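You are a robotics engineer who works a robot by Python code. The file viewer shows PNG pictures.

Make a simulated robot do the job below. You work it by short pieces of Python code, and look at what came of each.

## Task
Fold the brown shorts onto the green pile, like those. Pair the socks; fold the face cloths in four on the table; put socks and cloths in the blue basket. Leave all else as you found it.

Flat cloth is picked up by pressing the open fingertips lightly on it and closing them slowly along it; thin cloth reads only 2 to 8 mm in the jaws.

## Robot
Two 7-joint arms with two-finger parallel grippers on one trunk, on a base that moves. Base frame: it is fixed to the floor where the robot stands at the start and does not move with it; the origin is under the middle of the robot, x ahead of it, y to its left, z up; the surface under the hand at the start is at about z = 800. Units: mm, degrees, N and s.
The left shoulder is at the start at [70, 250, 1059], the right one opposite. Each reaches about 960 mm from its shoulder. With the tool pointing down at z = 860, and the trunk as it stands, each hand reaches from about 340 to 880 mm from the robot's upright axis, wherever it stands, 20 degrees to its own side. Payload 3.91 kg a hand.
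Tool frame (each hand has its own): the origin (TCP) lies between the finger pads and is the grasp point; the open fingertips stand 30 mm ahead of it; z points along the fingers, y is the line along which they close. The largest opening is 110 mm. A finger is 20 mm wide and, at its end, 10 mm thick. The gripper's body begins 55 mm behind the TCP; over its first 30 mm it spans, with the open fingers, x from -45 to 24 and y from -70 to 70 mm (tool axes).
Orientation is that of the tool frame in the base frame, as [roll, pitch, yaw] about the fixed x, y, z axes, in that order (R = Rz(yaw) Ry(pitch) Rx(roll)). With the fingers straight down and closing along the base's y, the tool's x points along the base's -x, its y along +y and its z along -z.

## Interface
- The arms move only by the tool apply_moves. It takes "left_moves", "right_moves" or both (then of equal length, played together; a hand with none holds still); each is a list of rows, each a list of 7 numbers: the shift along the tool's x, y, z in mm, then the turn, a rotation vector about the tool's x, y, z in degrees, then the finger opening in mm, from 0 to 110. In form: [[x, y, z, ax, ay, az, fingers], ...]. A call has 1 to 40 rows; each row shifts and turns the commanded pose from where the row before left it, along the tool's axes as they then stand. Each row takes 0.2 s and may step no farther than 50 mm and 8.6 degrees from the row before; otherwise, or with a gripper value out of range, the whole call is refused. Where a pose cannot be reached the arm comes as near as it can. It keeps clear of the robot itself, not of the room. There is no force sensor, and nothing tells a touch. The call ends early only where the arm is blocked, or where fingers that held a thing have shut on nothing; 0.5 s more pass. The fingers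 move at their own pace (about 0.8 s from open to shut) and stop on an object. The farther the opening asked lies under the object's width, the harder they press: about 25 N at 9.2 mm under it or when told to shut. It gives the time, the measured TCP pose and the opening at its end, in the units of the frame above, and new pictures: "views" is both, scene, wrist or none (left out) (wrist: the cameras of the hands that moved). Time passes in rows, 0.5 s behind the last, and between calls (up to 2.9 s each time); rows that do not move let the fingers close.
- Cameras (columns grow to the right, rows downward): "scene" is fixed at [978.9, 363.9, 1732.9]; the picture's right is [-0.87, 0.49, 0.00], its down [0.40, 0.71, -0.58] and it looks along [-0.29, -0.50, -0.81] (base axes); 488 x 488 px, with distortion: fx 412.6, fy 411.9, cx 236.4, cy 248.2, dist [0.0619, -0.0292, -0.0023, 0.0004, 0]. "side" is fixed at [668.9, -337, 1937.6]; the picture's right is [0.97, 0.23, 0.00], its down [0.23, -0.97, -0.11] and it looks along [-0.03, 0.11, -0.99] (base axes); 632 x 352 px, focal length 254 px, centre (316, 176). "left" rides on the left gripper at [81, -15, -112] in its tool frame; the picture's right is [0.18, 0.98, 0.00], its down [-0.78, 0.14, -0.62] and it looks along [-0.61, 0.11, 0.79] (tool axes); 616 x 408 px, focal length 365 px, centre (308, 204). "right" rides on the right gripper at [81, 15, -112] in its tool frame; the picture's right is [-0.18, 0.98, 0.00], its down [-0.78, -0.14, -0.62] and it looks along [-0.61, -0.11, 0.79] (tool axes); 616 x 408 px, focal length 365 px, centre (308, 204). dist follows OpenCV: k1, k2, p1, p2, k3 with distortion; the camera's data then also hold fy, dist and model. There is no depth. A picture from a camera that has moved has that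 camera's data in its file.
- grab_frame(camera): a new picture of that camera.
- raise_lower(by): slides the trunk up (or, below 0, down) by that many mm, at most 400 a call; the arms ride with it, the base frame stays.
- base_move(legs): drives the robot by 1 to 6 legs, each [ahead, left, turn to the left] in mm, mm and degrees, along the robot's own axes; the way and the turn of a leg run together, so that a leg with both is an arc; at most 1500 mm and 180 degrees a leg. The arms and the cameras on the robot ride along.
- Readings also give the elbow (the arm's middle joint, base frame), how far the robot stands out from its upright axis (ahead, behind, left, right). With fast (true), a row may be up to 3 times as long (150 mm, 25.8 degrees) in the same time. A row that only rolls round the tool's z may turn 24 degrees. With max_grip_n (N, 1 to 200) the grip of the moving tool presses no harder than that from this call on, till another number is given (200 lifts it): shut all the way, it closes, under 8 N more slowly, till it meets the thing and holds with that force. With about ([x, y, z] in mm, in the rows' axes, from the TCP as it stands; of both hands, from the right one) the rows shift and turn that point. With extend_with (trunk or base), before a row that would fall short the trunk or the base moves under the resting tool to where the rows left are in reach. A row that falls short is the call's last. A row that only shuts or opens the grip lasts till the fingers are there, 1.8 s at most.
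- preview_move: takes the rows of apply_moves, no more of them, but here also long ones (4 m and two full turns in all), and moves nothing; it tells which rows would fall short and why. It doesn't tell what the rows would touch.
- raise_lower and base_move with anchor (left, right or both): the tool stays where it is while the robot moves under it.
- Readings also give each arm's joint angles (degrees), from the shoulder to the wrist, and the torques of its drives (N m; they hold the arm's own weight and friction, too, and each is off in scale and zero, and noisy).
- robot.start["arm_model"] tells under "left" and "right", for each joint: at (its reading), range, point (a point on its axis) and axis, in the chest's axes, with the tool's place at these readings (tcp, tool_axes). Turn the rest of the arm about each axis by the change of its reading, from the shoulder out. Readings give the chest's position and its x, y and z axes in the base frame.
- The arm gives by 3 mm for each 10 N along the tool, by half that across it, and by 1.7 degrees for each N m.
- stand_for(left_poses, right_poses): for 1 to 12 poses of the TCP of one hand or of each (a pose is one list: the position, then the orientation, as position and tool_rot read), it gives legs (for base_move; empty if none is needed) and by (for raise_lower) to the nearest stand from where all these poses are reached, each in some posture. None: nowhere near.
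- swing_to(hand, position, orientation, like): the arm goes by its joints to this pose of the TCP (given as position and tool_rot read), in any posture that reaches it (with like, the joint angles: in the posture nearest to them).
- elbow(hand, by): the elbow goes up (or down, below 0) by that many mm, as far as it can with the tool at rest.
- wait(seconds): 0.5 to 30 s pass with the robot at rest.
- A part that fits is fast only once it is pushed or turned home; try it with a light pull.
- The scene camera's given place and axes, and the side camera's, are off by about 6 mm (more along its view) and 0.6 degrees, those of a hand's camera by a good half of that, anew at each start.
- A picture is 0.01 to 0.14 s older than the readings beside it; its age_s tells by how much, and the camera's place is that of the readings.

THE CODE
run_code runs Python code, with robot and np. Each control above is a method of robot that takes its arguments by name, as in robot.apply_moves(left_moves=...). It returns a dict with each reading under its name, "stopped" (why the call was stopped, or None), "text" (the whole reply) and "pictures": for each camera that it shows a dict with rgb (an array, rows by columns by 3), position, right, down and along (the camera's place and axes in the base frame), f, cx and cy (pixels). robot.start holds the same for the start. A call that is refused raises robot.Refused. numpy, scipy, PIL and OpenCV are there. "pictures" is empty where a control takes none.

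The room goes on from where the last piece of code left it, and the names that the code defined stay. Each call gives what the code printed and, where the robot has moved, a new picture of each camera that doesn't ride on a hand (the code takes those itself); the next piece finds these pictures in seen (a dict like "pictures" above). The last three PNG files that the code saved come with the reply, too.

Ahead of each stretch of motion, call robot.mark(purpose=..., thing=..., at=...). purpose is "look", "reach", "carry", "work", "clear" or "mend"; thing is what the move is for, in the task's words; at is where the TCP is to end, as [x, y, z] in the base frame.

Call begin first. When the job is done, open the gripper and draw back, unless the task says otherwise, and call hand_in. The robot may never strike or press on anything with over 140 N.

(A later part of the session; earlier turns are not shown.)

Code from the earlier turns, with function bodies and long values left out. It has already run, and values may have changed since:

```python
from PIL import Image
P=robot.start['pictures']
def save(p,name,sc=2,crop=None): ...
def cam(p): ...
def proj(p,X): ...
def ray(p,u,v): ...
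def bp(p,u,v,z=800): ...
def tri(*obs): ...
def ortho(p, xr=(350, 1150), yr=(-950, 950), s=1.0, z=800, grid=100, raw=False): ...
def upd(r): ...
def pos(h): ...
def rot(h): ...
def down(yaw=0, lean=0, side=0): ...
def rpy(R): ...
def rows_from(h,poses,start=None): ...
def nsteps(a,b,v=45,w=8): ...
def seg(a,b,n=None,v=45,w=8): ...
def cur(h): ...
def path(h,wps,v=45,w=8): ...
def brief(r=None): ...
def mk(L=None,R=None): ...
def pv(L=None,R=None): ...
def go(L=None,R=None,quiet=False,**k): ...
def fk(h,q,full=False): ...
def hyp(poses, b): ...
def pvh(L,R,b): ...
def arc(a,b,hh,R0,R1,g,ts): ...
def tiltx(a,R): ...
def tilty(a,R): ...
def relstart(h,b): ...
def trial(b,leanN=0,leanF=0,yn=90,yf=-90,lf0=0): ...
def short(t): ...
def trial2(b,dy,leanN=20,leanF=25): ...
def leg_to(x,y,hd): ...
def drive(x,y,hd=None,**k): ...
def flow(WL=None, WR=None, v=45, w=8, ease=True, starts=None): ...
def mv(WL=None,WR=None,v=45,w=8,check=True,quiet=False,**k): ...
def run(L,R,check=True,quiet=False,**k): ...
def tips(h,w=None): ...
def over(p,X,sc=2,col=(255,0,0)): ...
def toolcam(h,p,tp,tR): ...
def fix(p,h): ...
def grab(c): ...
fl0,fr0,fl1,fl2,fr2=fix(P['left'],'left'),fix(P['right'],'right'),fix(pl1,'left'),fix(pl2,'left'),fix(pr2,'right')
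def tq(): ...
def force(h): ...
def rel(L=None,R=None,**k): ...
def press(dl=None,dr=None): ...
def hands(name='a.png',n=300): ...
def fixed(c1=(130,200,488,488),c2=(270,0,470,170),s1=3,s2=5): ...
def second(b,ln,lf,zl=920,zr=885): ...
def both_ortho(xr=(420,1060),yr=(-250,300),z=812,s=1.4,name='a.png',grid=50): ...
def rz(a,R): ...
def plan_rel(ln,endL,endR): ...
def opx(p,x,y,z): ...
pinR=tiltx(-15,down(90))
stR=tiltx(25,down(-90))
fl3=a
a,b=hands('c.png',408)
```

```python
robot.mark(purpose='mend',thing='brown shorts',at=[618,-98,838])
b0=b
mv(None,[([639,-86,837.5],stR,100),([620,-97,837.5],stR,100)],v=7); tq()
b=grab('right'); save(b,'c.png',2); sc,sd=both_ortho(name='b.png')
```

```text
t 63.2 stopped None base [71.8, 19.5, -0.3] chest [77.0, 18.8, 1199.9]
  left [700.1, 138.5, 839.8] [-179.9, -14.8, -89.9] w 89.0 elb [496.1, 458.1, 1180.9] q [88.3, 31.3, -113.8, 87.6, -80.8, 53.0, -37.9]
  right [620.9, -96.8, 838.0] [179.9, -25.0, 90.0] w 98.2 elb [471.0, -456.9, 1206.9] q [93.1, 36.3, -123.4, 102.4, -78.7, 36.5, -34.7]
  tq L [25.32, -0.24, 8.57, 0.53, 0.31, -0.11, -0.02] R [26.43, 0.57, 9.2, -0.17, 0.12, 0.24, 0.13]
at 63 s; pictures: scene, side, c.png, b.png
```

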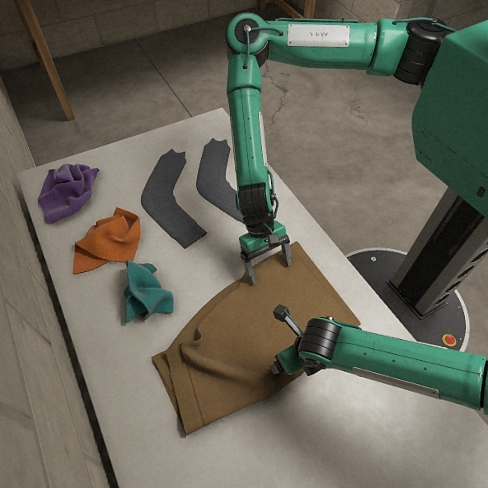

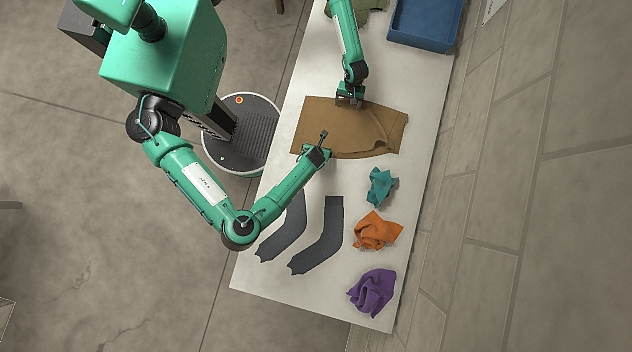

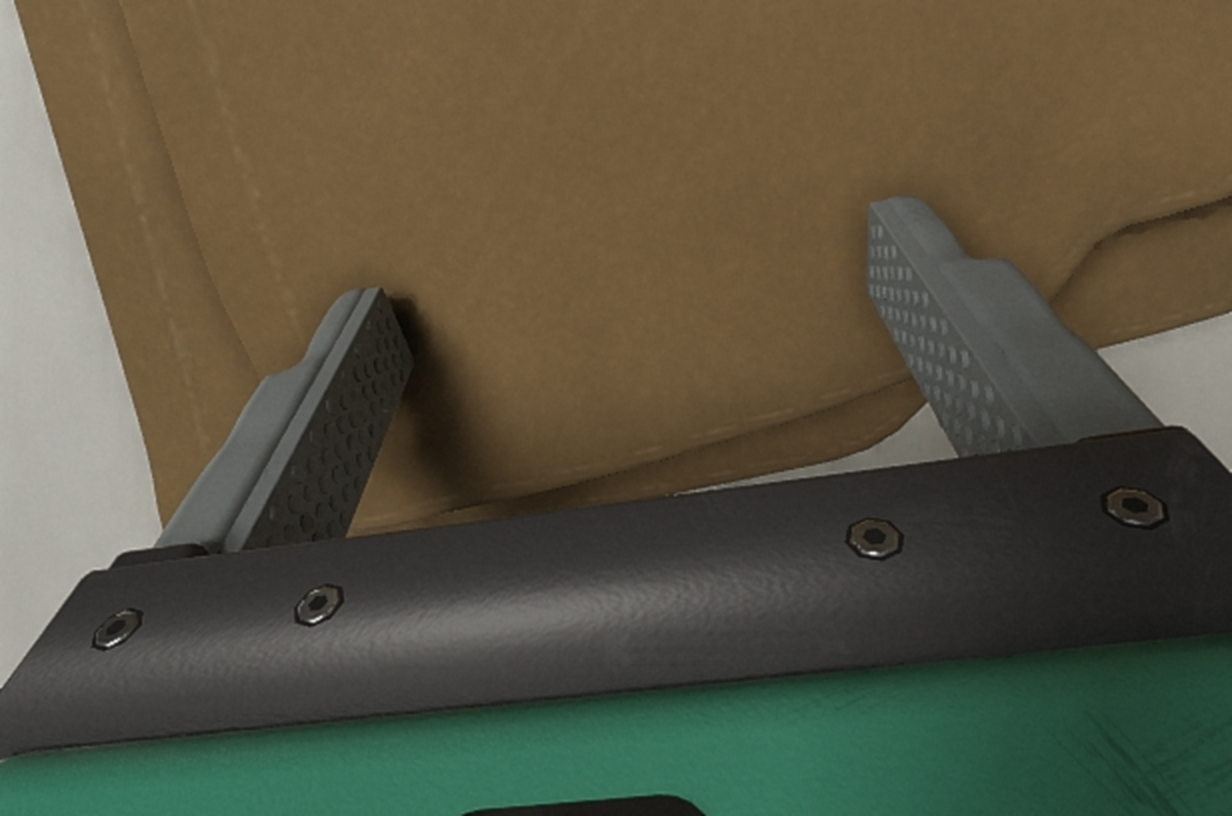

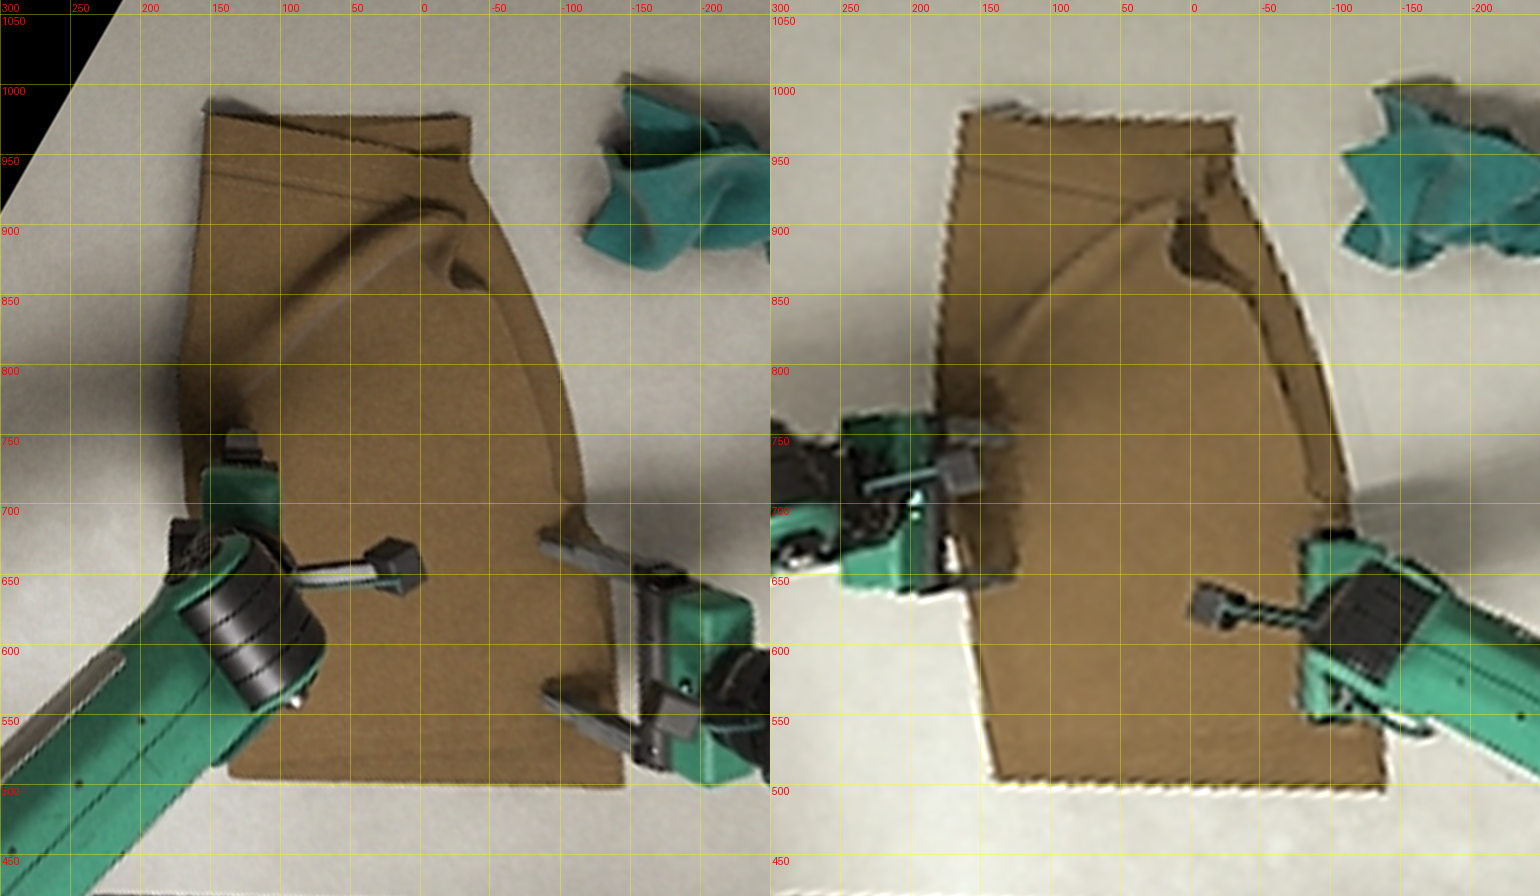

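```python
Image.fromarray(np.hstack([ortho(b0,(480,780),(-170,20),3.5,807,20),ortho(b,(480,780),(-170,20),3.5,807,20)])).save('a.png')
```

```text
at 63 s; pictures: a.png
```

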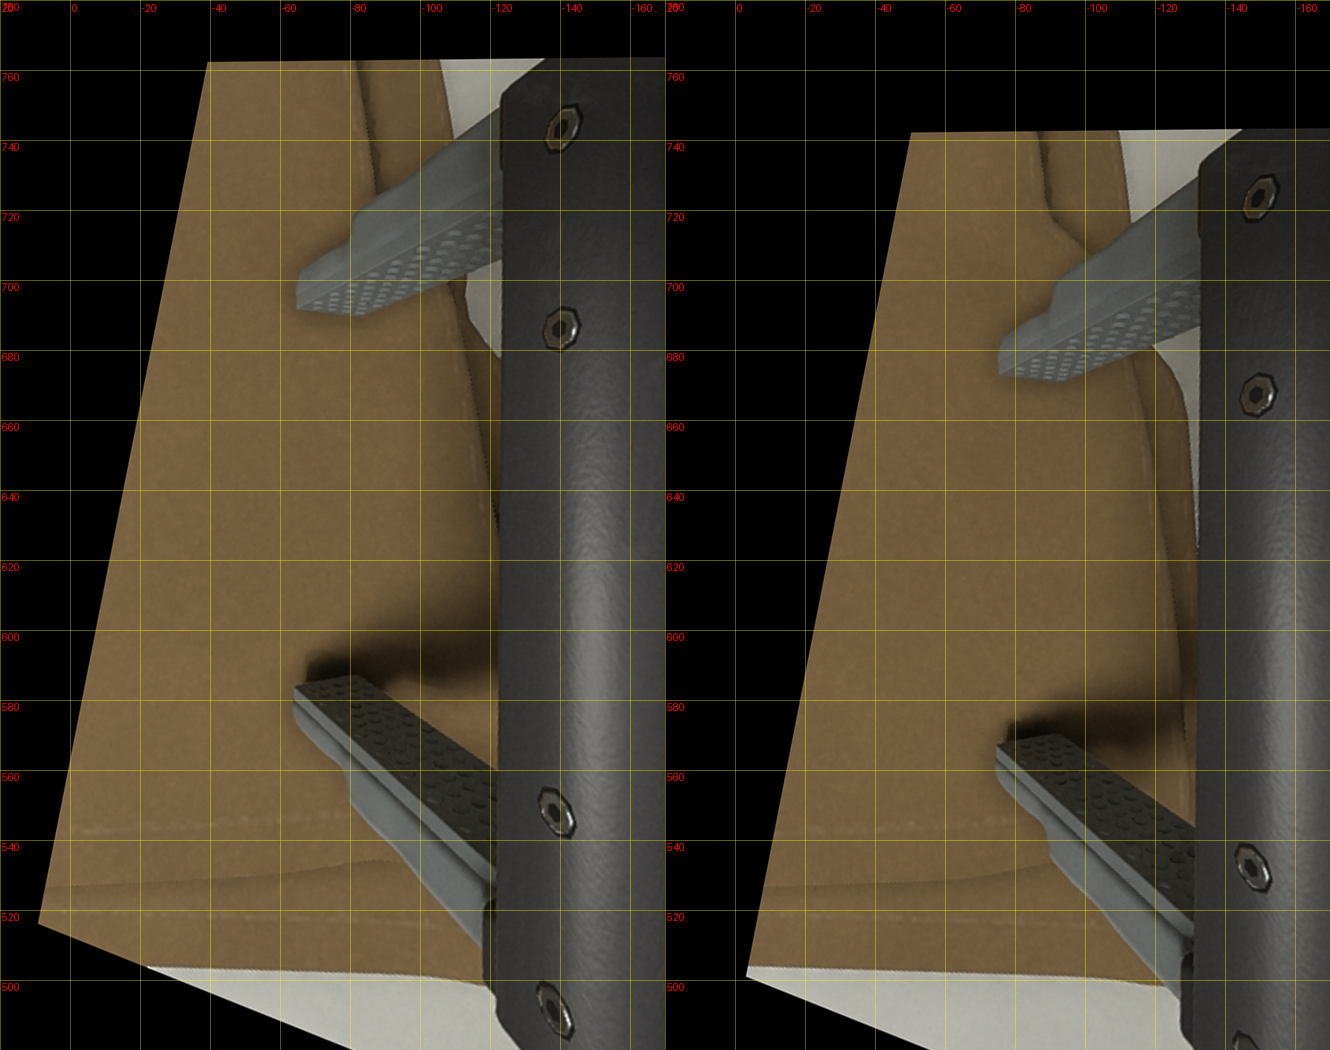

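```python
press(None,4.5)
b0=grab('right')
v=rot('right').inv().apply([-5,-2.5,0])
rel(None,[[*v,0,0,0,100]]*4); brief(); tq()
b=grab('right')
Image.fromarray(np.hstack([ortho(b0,(480,780),(-170,20),3.5,805,20),ortho(b,(480,780),(-170,20),3.5,805,20)])).save('a.png')
sc,sd=both_ortho(name='b.png')
```

```text
left [699.8 138.4 840. ] [-0.3 -0.1  0.2] dTq [ 0.09 -1.53  0.45 -0.03  0.05  0.05  0.04] Jz [ 0.55 -0.    0.4   0.01  0.02 -0.04  0.  ]
right [621.  -95.5 836.8] [ 0.1  1.3 -1.2] dTq [-2.7  -1.52 -2.14  0.02  0.06 -0.1  -0.03] Jz [ 0.48  0.01  0.39  0.04  0.03 -0.07 -0.  ]
t 65.0 stopped None base [71.8, 19.5, -0.3] chest [76.9, 18.7, 1201.6]
  left [699.4, 137.6, 839.8] [-180.0, -15.0, -90.0] w 88.6 elb [496.1, 458.1, 1180.9] q [87.9, 31.3, -113.6, 87.4, -80.9, 52.9, -38.1]
  right [602.3, -104.5, 836.9] [179.5, -25.2, 90.1] w 98.4 elb [465.1, -467.1, 1213.0] q [94.0, 37.9, -125.6, 105.9, -81.6, 34.3, -32.2]
  tq L [26.41, 0.39, 8.07, -0.56, 0.0, 0.01, -0.07] R [22.87, 0.34, 5.14, 0.47, 0.1, 1.43, 0.2]
at 65 s; pictures: scene, side, a.png, b.png
```

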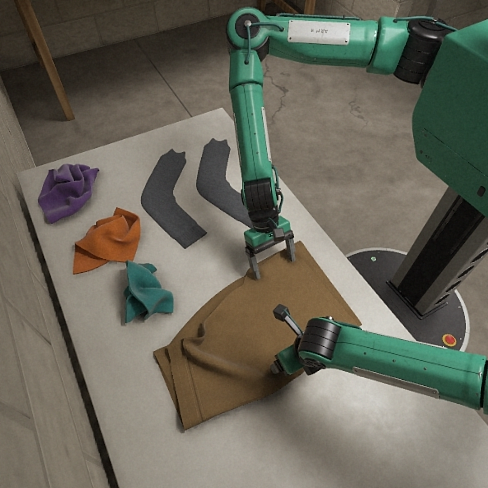

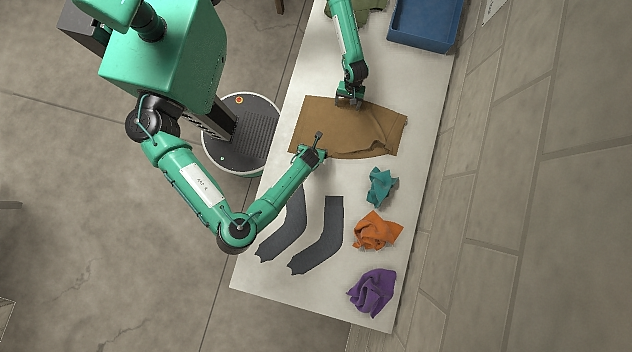

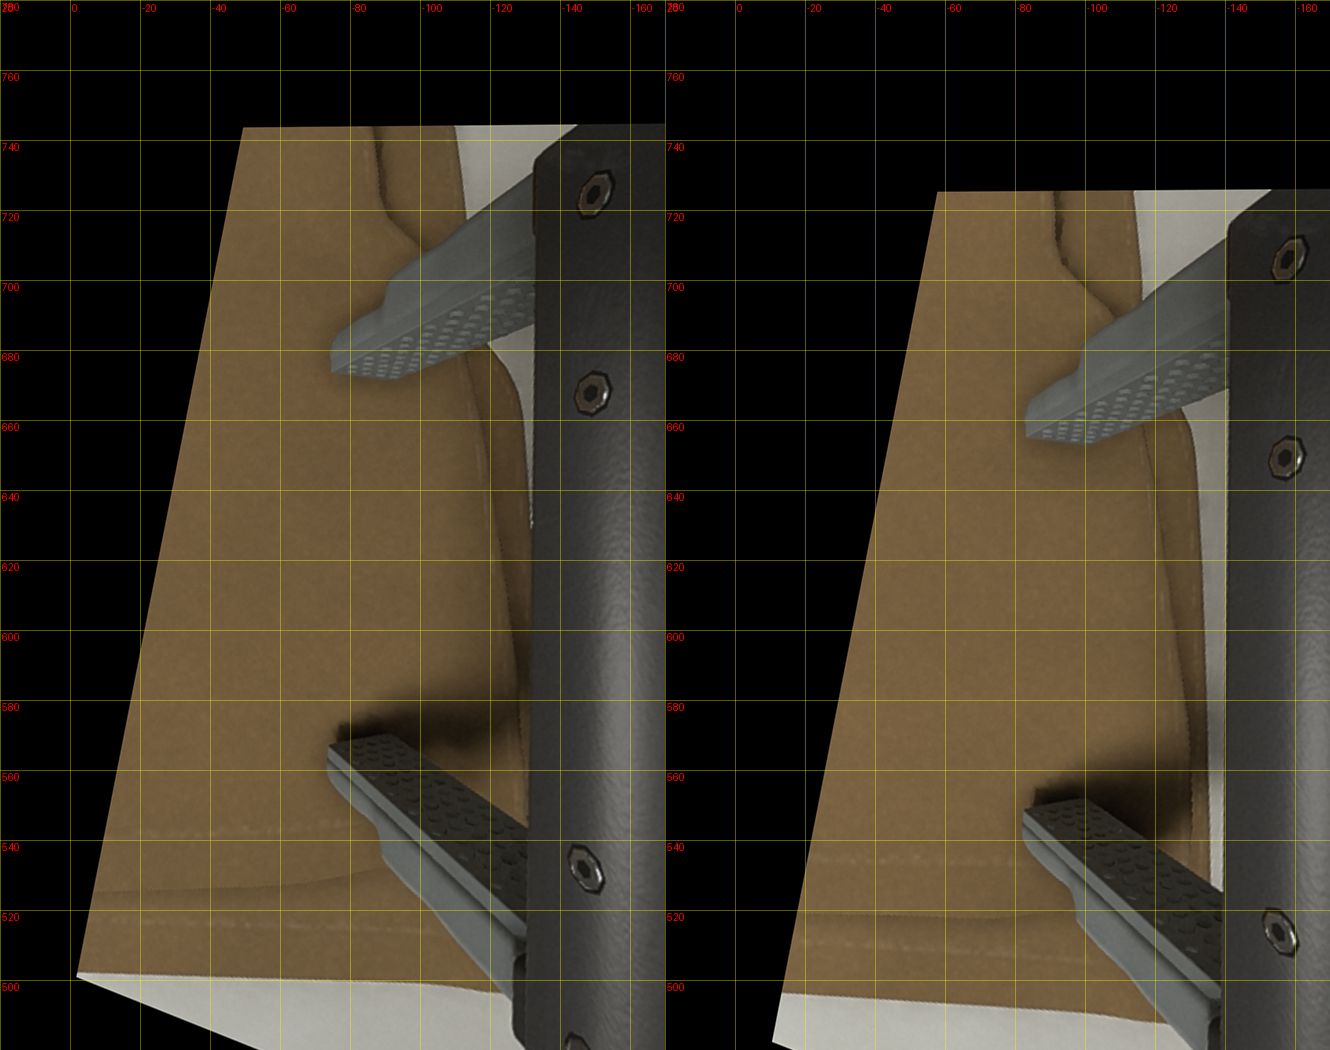

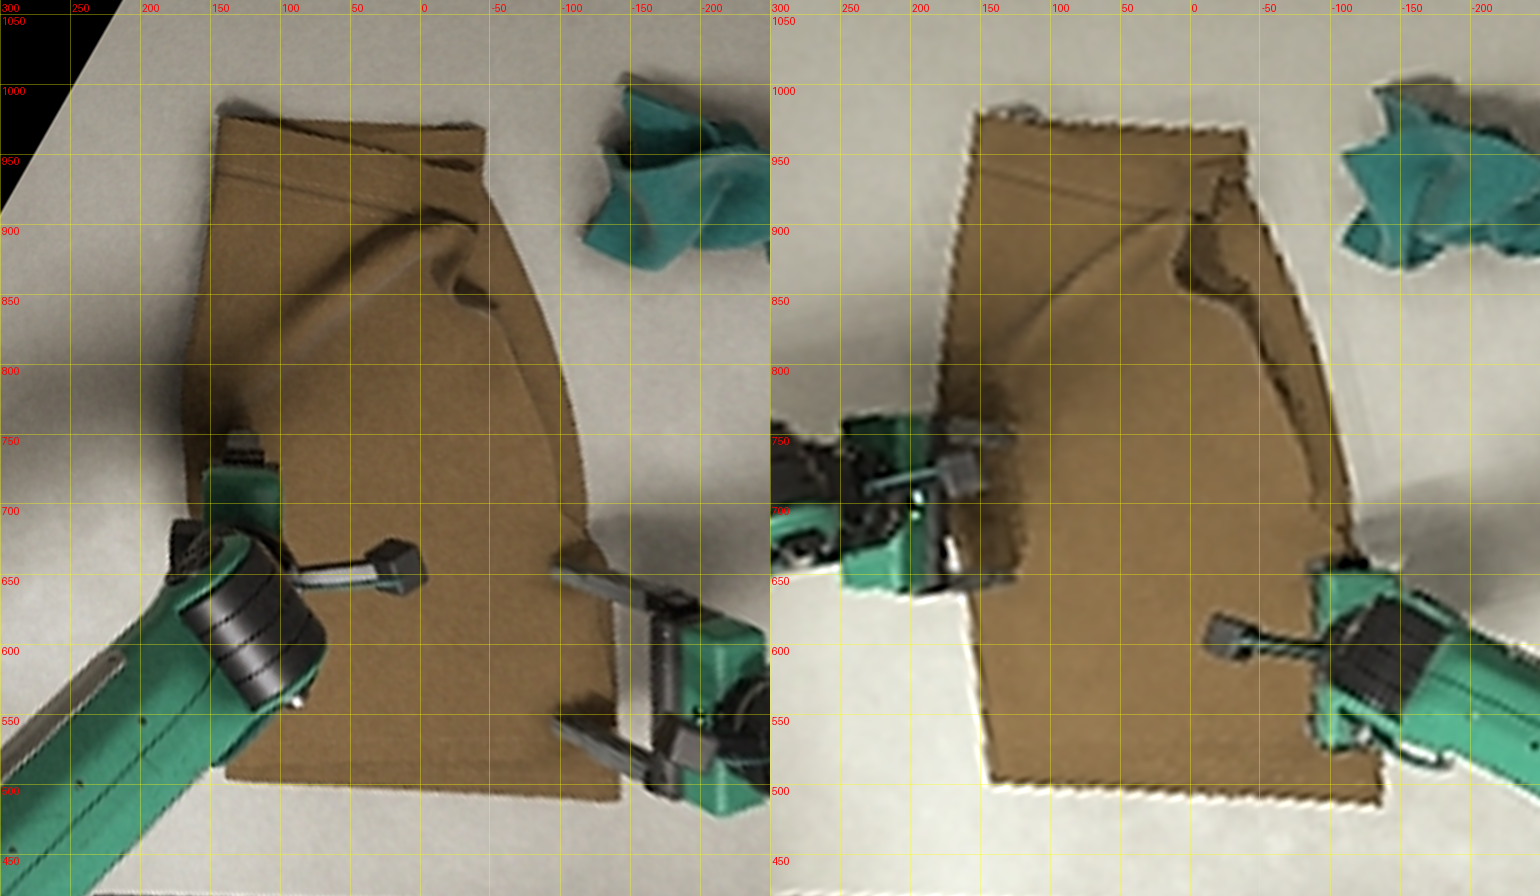

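```python
def un(u,v,s=2.4): return 616-u/s,408-v/s
print('waist corner',tri((fl1,394/2,463/2),(fl3,*un(266,617))))
print('top hem corner',tri((fl2,105/1.6,284/1.6),(fl3,*un(220,662))))
print('2nd hem corner',tri((fl2,133/1.6,248/1.6),(fl3,*un(213,679))))
print('basket near right bottom',tri((fl3,*un(412,683)),(P['side'],300+522/6,240/6)),'top',tri((fl3,*un(420,576)),(P['side'],300+548/6,180/6)))
print('basket far right top',tri((fl3,*un(695,567)),(P['side'],300+922/6,265/6)))
for z in (830,840): print(z,[bp(fl1,u/2,v/2,z).round() [:2].tolist() for u,v in[(394,463),(560,113),(832,405),(625,558)]], bp(fl3,*un(190,566),z).round())
print('basket',bp(fl3,*un(212,497),905).round(),bp(fl3,*un(462,504),905).round(),bp(fl3,*un(420,576),905).round(),bp(fl3,*un(695,567),905).round())
for ln in (0,6,10):
    RL=tiltx(-ln,down(88));RR=tiltx(ln,down(-92))
    print(ln,short(robot.preview_move(**mk([([712,145,870],RL,76),([712,145,835],RL,76)],[([702,-80,870],RR,76),([702,-80,835],RR,76)]))['text']))
```

```text
waist corner (array([771.85133522, 636.03133382, 825.03122623]), [1.7, 1.7])
top hem corner (array([700.67144833, 542.36852919, 822.01526907]), [0.5, 0.5])
2nd hem corner (array([688.96129765, 524.25736791, 817.16859611]), [1.5, 1.5])
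basket near right bottom (array([814.8720421 , 502.63636598, 804.12962608]), [0.5, 0.5]) top (array([811.95997774, 499.48849919, 881.1621634 ]), [3.4, 3.4])
basket far right top (array([1096.97330678,  492.982968  ,  882.98210575]), [0.8, 0.8])
830 [[770.0, 635.0], [502.0, 555.0], [509.0, 826.0], [718.0, 827.0]] [779. 805. 830.]
840 [[762.0, 632.0], [500.0, 554.0], [507.0, 818.0], [711.0, 820.0]] [760. 757. 840.]
basket [753. 711. 905.] [992. 722. 905.] [745. 403. 905.] [981. 396. 905.]
0 every row is in reach
6 every row is in reach
10 every row is in reach
at 65 s; pictures: scene, side
```

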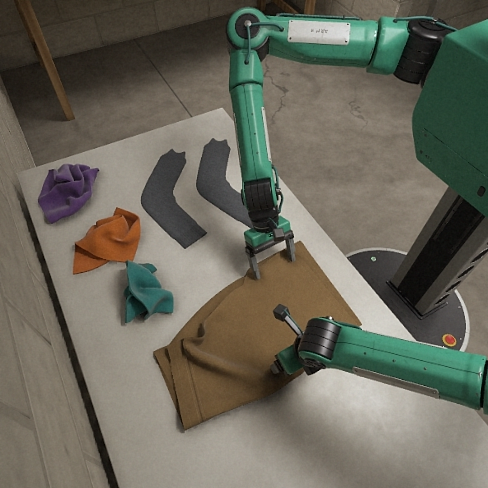

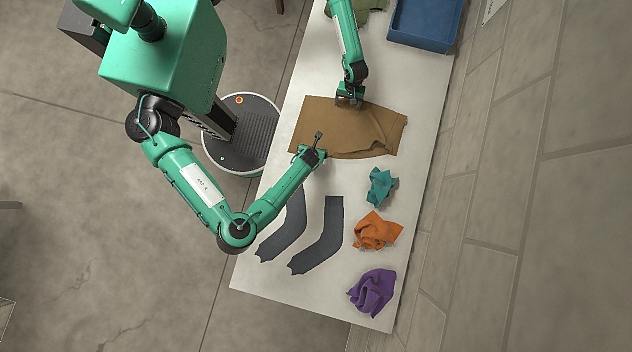

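```python
robot.mark(purpose='reach',thing='brown shorts',at=[702,-81,834])
RL=tiltx(-5,down(88));RR=tiltx(5,down(-92))
mv([([700,141,858],pinR,88),([708,145,862],RL,80),([712,146,850],RL,76),([712,146,836],RL,76)],
   [([610,-102,860],stR,96),([685,-85,868],tiltx(8,down(-92)),80),([702,-81,850],RR,76),([702,-81,833],RR,76)],v=25,w=6); tq()
a,b=hands('c.png'); sc,sd=both_ortho(name='b.png')
```

```text
t 66.9 stopped None base [71.7, 19.5, -0.3] chest [75.2, 19.3, 1198.7]
  left [712.6, 147.4, 838.2] [-179.3, -5.1, -91.9] w 75.8 elb [510.2, 431.0, 1191.9] q [90.2, 27.0, -116.4, 84.2, -84.3, 59.3, -36.3]
  right [700.6, -80.6, 836.4] [-179.8, -4.5, 88.0] w 75.8 elb [521.1, -352.0, 1227.8] q [96.2, 19.5, -126.7, 84.1, -76.1, 52.6, -30.7]
  tq L [24.6, -1.86, 7.7, -1.43, 0.22, -0.08, -0.02] R [22.98, -0.6, 4.81, -1.77, -0.05, 0.16, -0.06]
at 68 s; pictures: scene, side, c.png, b.png
```

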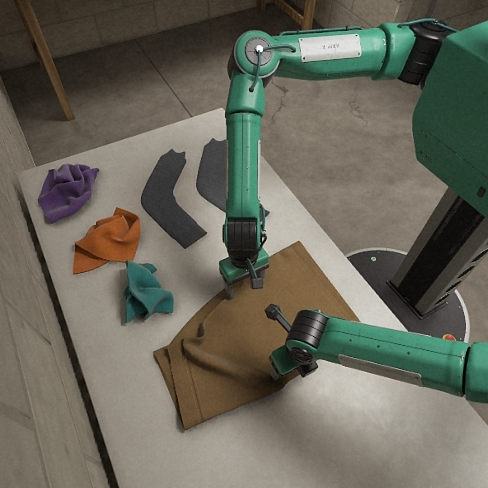

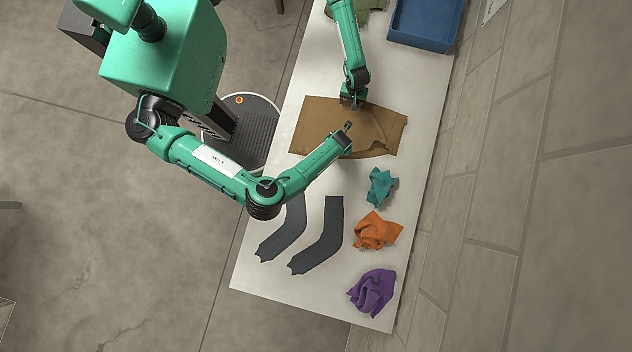

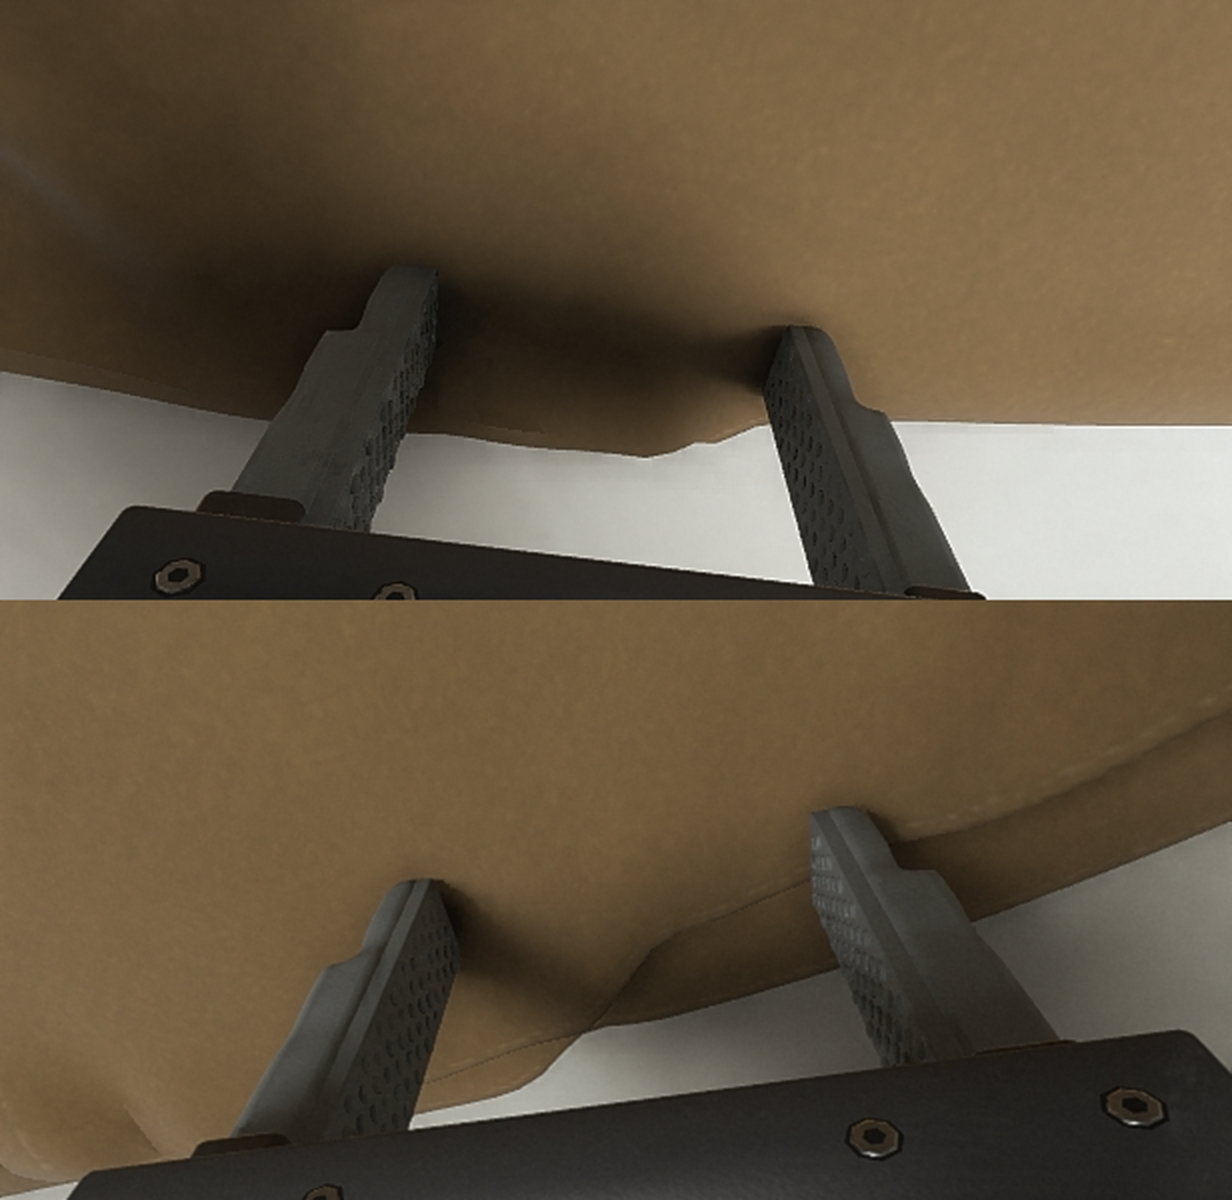

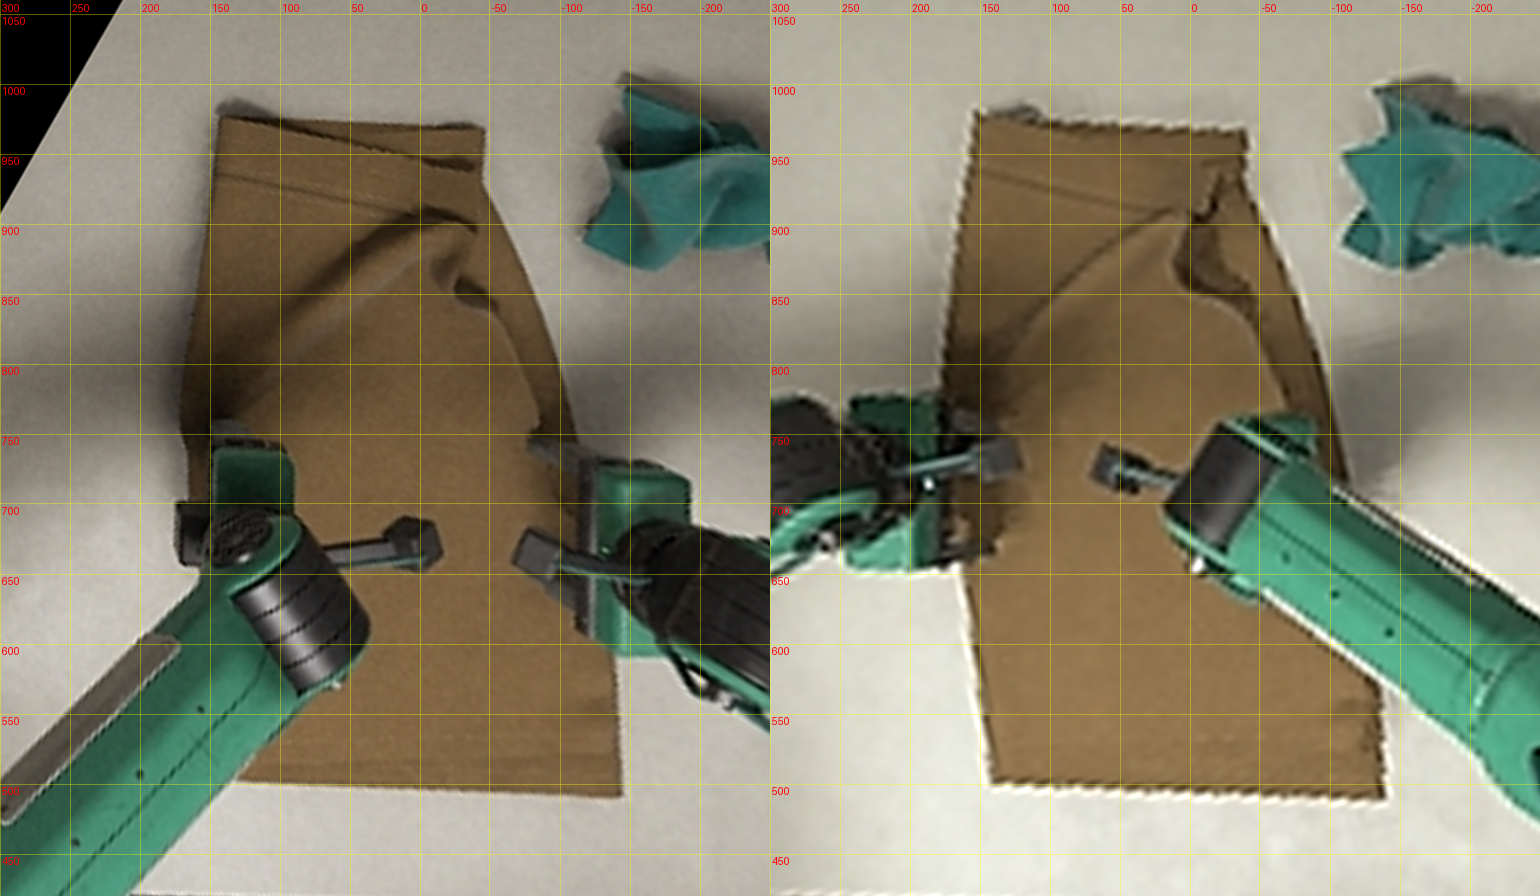

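```python
ws=[68,60,52,44,36,28,20,10,0,0]
rel([[0,0,1.5 if i==0 else 0,0,0,0,w] for i,w in enumerate(ws)],[[0,0,0,0,0,0,w] for w in ws]); brief(); tq()
a,b=hands('c.png'); sc,sd=both_ortho(name='b.png')
```

```text
t 75.1 stopped None base [71.8, 19.5, -0.3] chest [74.8, 19.0, 1198.5]
  left [712.6, 145.8, 839.0] [-179.4, -5.2, -92.2] w 11.4 elb [510.1, 431.1, 1190.9] q [90.2, 26.9, -116.2, 84.1, -84.1, 59.5, -36.7]
  right [701.4, -80.6, 836.5] [-179.6, -4.7, 88.0] w 7.9 elb [521.1, -352.1, 1227.1] q [96.0, 19.5, -126.4, 83.7, -75.8, 52.9, -31.1]
  tq L [21.31, 0.09, 5.3, -0.71, -0.1, 0.22, -0.04] R [22.2, 0.3, 3.26, -1.96, -0.14, 0.32, -0.01]
at 75 s; pictures: scene, side, c.png, b.png
```

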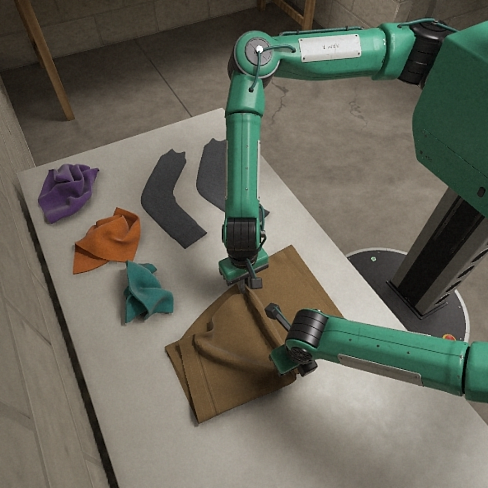

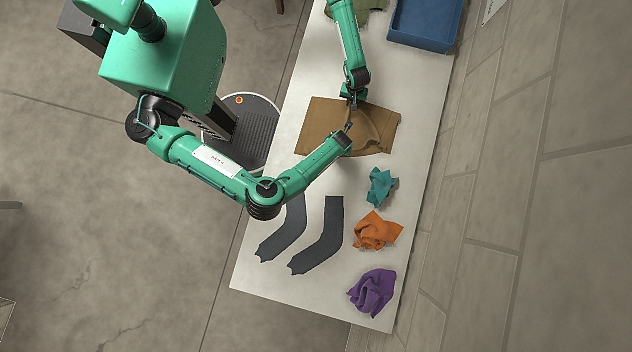

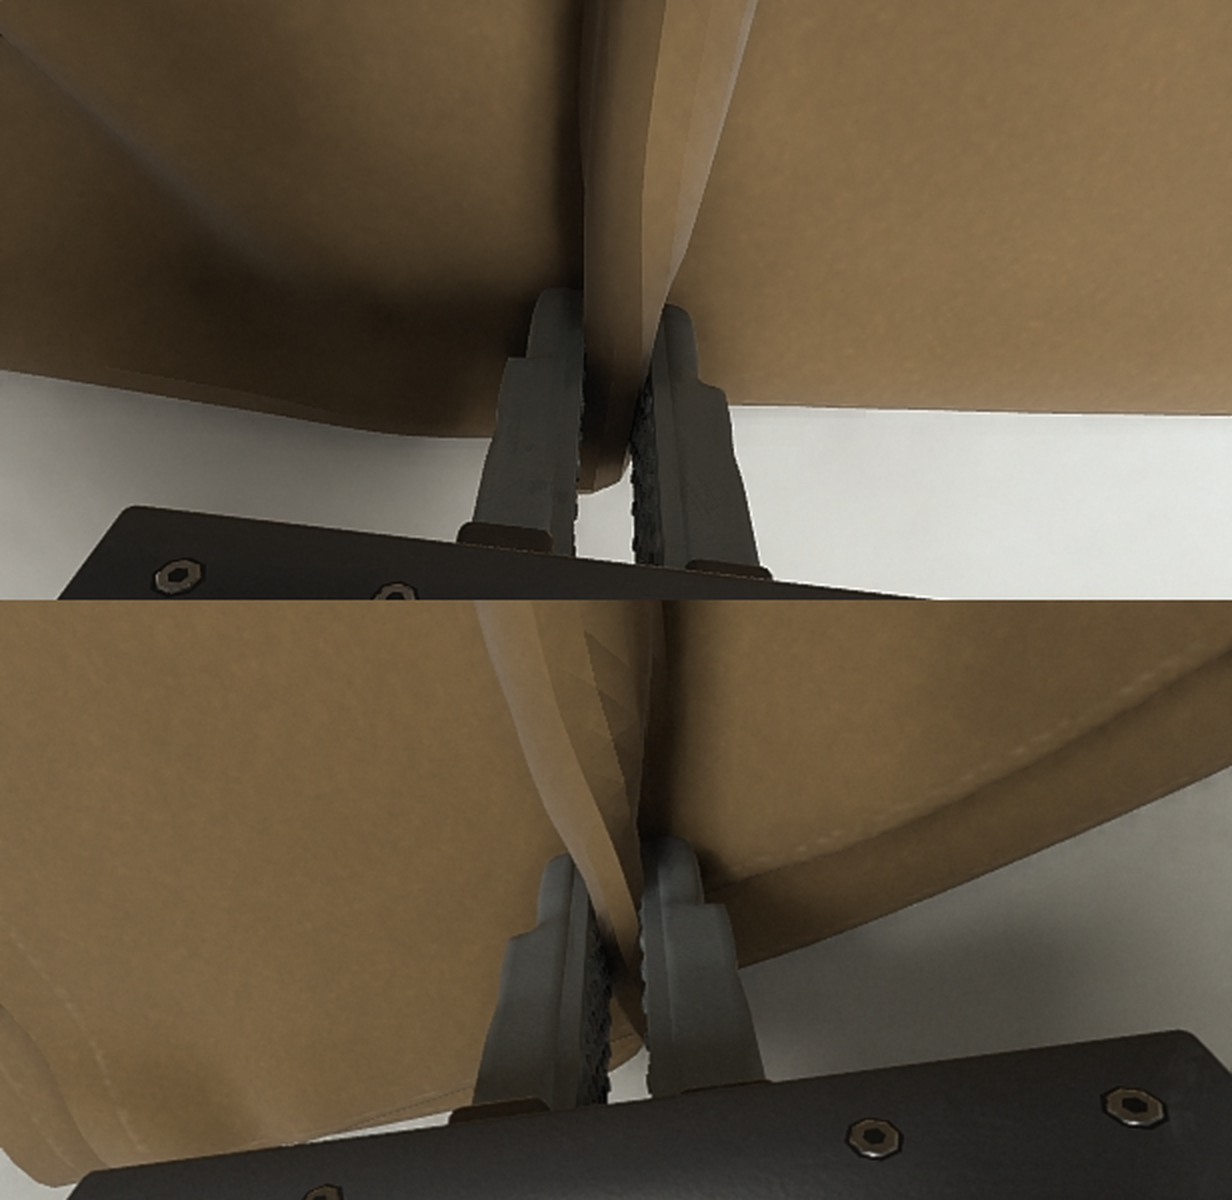

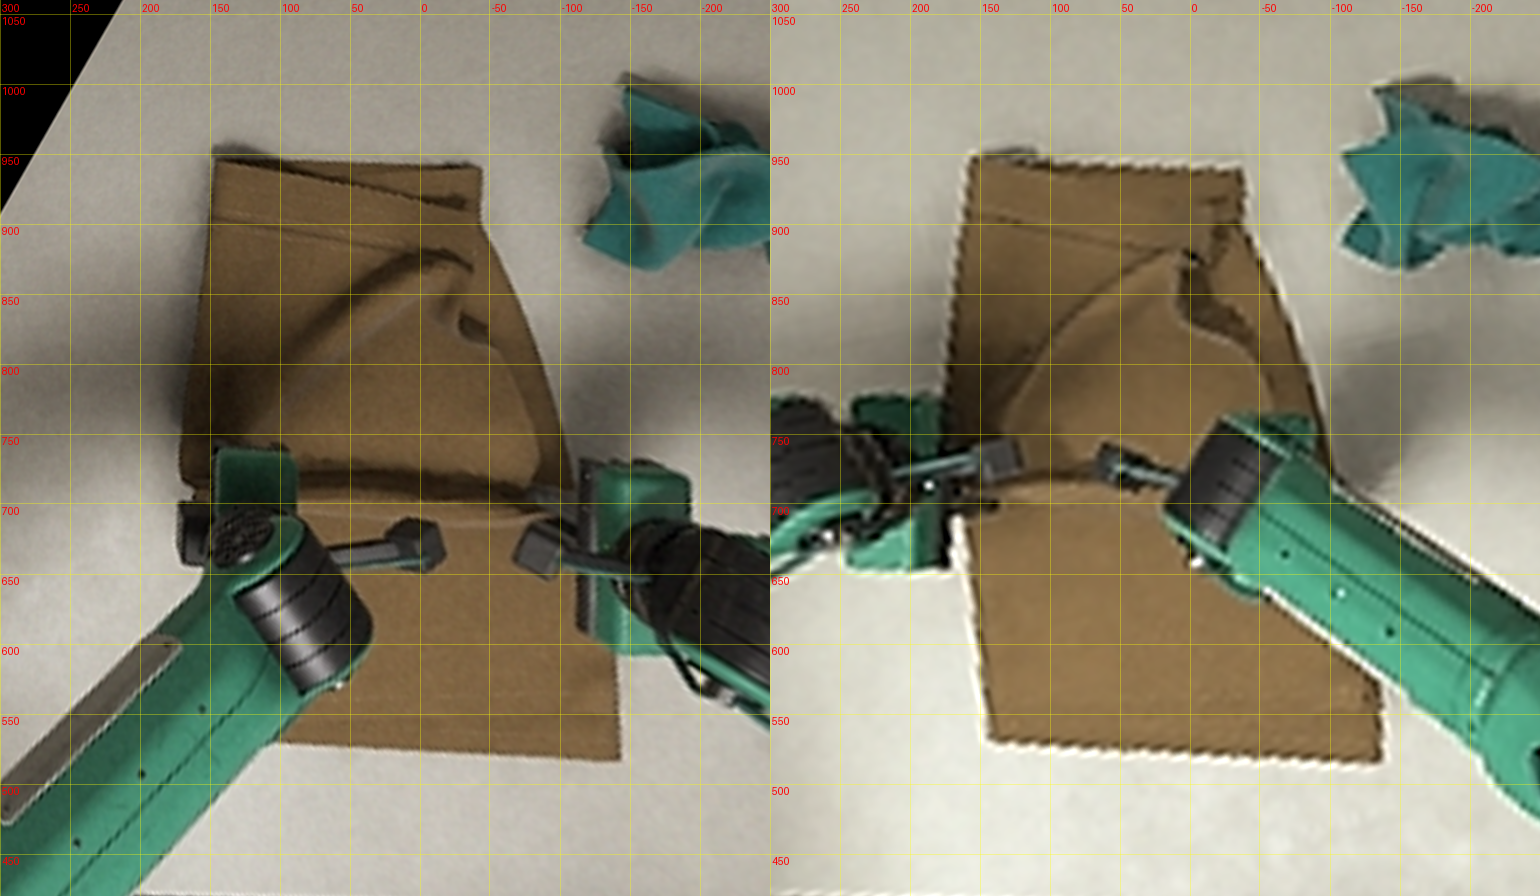

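```python
def lay_pose(x,z,lean,yl=808,yr=581):
    return ([x,yl,z],tilty(lean,tiltx(-5,down(90))),0),([x-3,yr,z],tilty(lean,tiltx(5,down(-90))),0)
for b in [(72,682,0,1199),(40,682,0,1199),(72,640,0,1199)]:
    W=[lay_pose(735,1140,0),lay_pose(750,1105,15),lay_pose(690,1035,30),lay_pose(600,945,48),lay_pose(508,864,60),lay_pose(460,875,60)]
    print(b,short(pvh([(np.array(w[0][0]),w[0][1],0) for w in W],[(np.array(w[1][0]),w[1][1],0) for w in W],b)['text']))
robot.mark(purpose='work',thing='brown shorts',at=[727,-81,1150])
RL=tiltx(-5,down(90));RR=tiltx(5,down(-90))
mv([([713,146,900],RL,0),([730,146,1150],RL,0)],[([703,-81,898],RR,0),([727,-81,1150],RR,0)],v=35)
a,b=hands('c.png'); fixed()
```

```text
(72, 682, 0, 1199) left : row 5, 6 (row 5: joint 3, 5 at its end ; short by 79.0 mm and 8.0 degrees; another posture of the arm r | right : row 5, 6 (row 5: joint 3, 5 at its end ; short by 59.0 mm and 6.0 degrees; another posture of the arm 
(40, 682, 0, 1199) left : row 5, 6 (row 5: joint 3, 5 at its end ; short by 73.0 mm and 7.0 degrees; another posture of the arm r | right : row 5, 6 (row 5: joint 3, 5 at its end ; short by 58.0 mm and 6.0 degrees; another posture of the arm 
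(72, 640, 0, 1199) left : row 5, 6 (row 5: joint 5 at its end ; short by 103.0 mm and 10.0 degrees; another posture of the arm re
t 77.7 stopped None base [71.8, 19.5, -0.3] chest [78.0, 18.8, 1198.3]
  left [732.6, 146.3, 1144.2] [179.7, -4.9, -89.7] w 9.8 elb [479.8, 439.1, 1334.9] q [112.9, 28.3, -105.1, 81.8, -66.5, 85.5, -38.8]
  right [726.5, -81.8, 1142.6] [179.9, -5.1, 90.0] w 7.2 elb [473.0, -374.1, 1369.8] q [118.5, 23.0, -114.0, 81.5, -59.3, 78.9, -39.7]
at 79 s; pictures: scene, side, c.png, a.png, b.png
```

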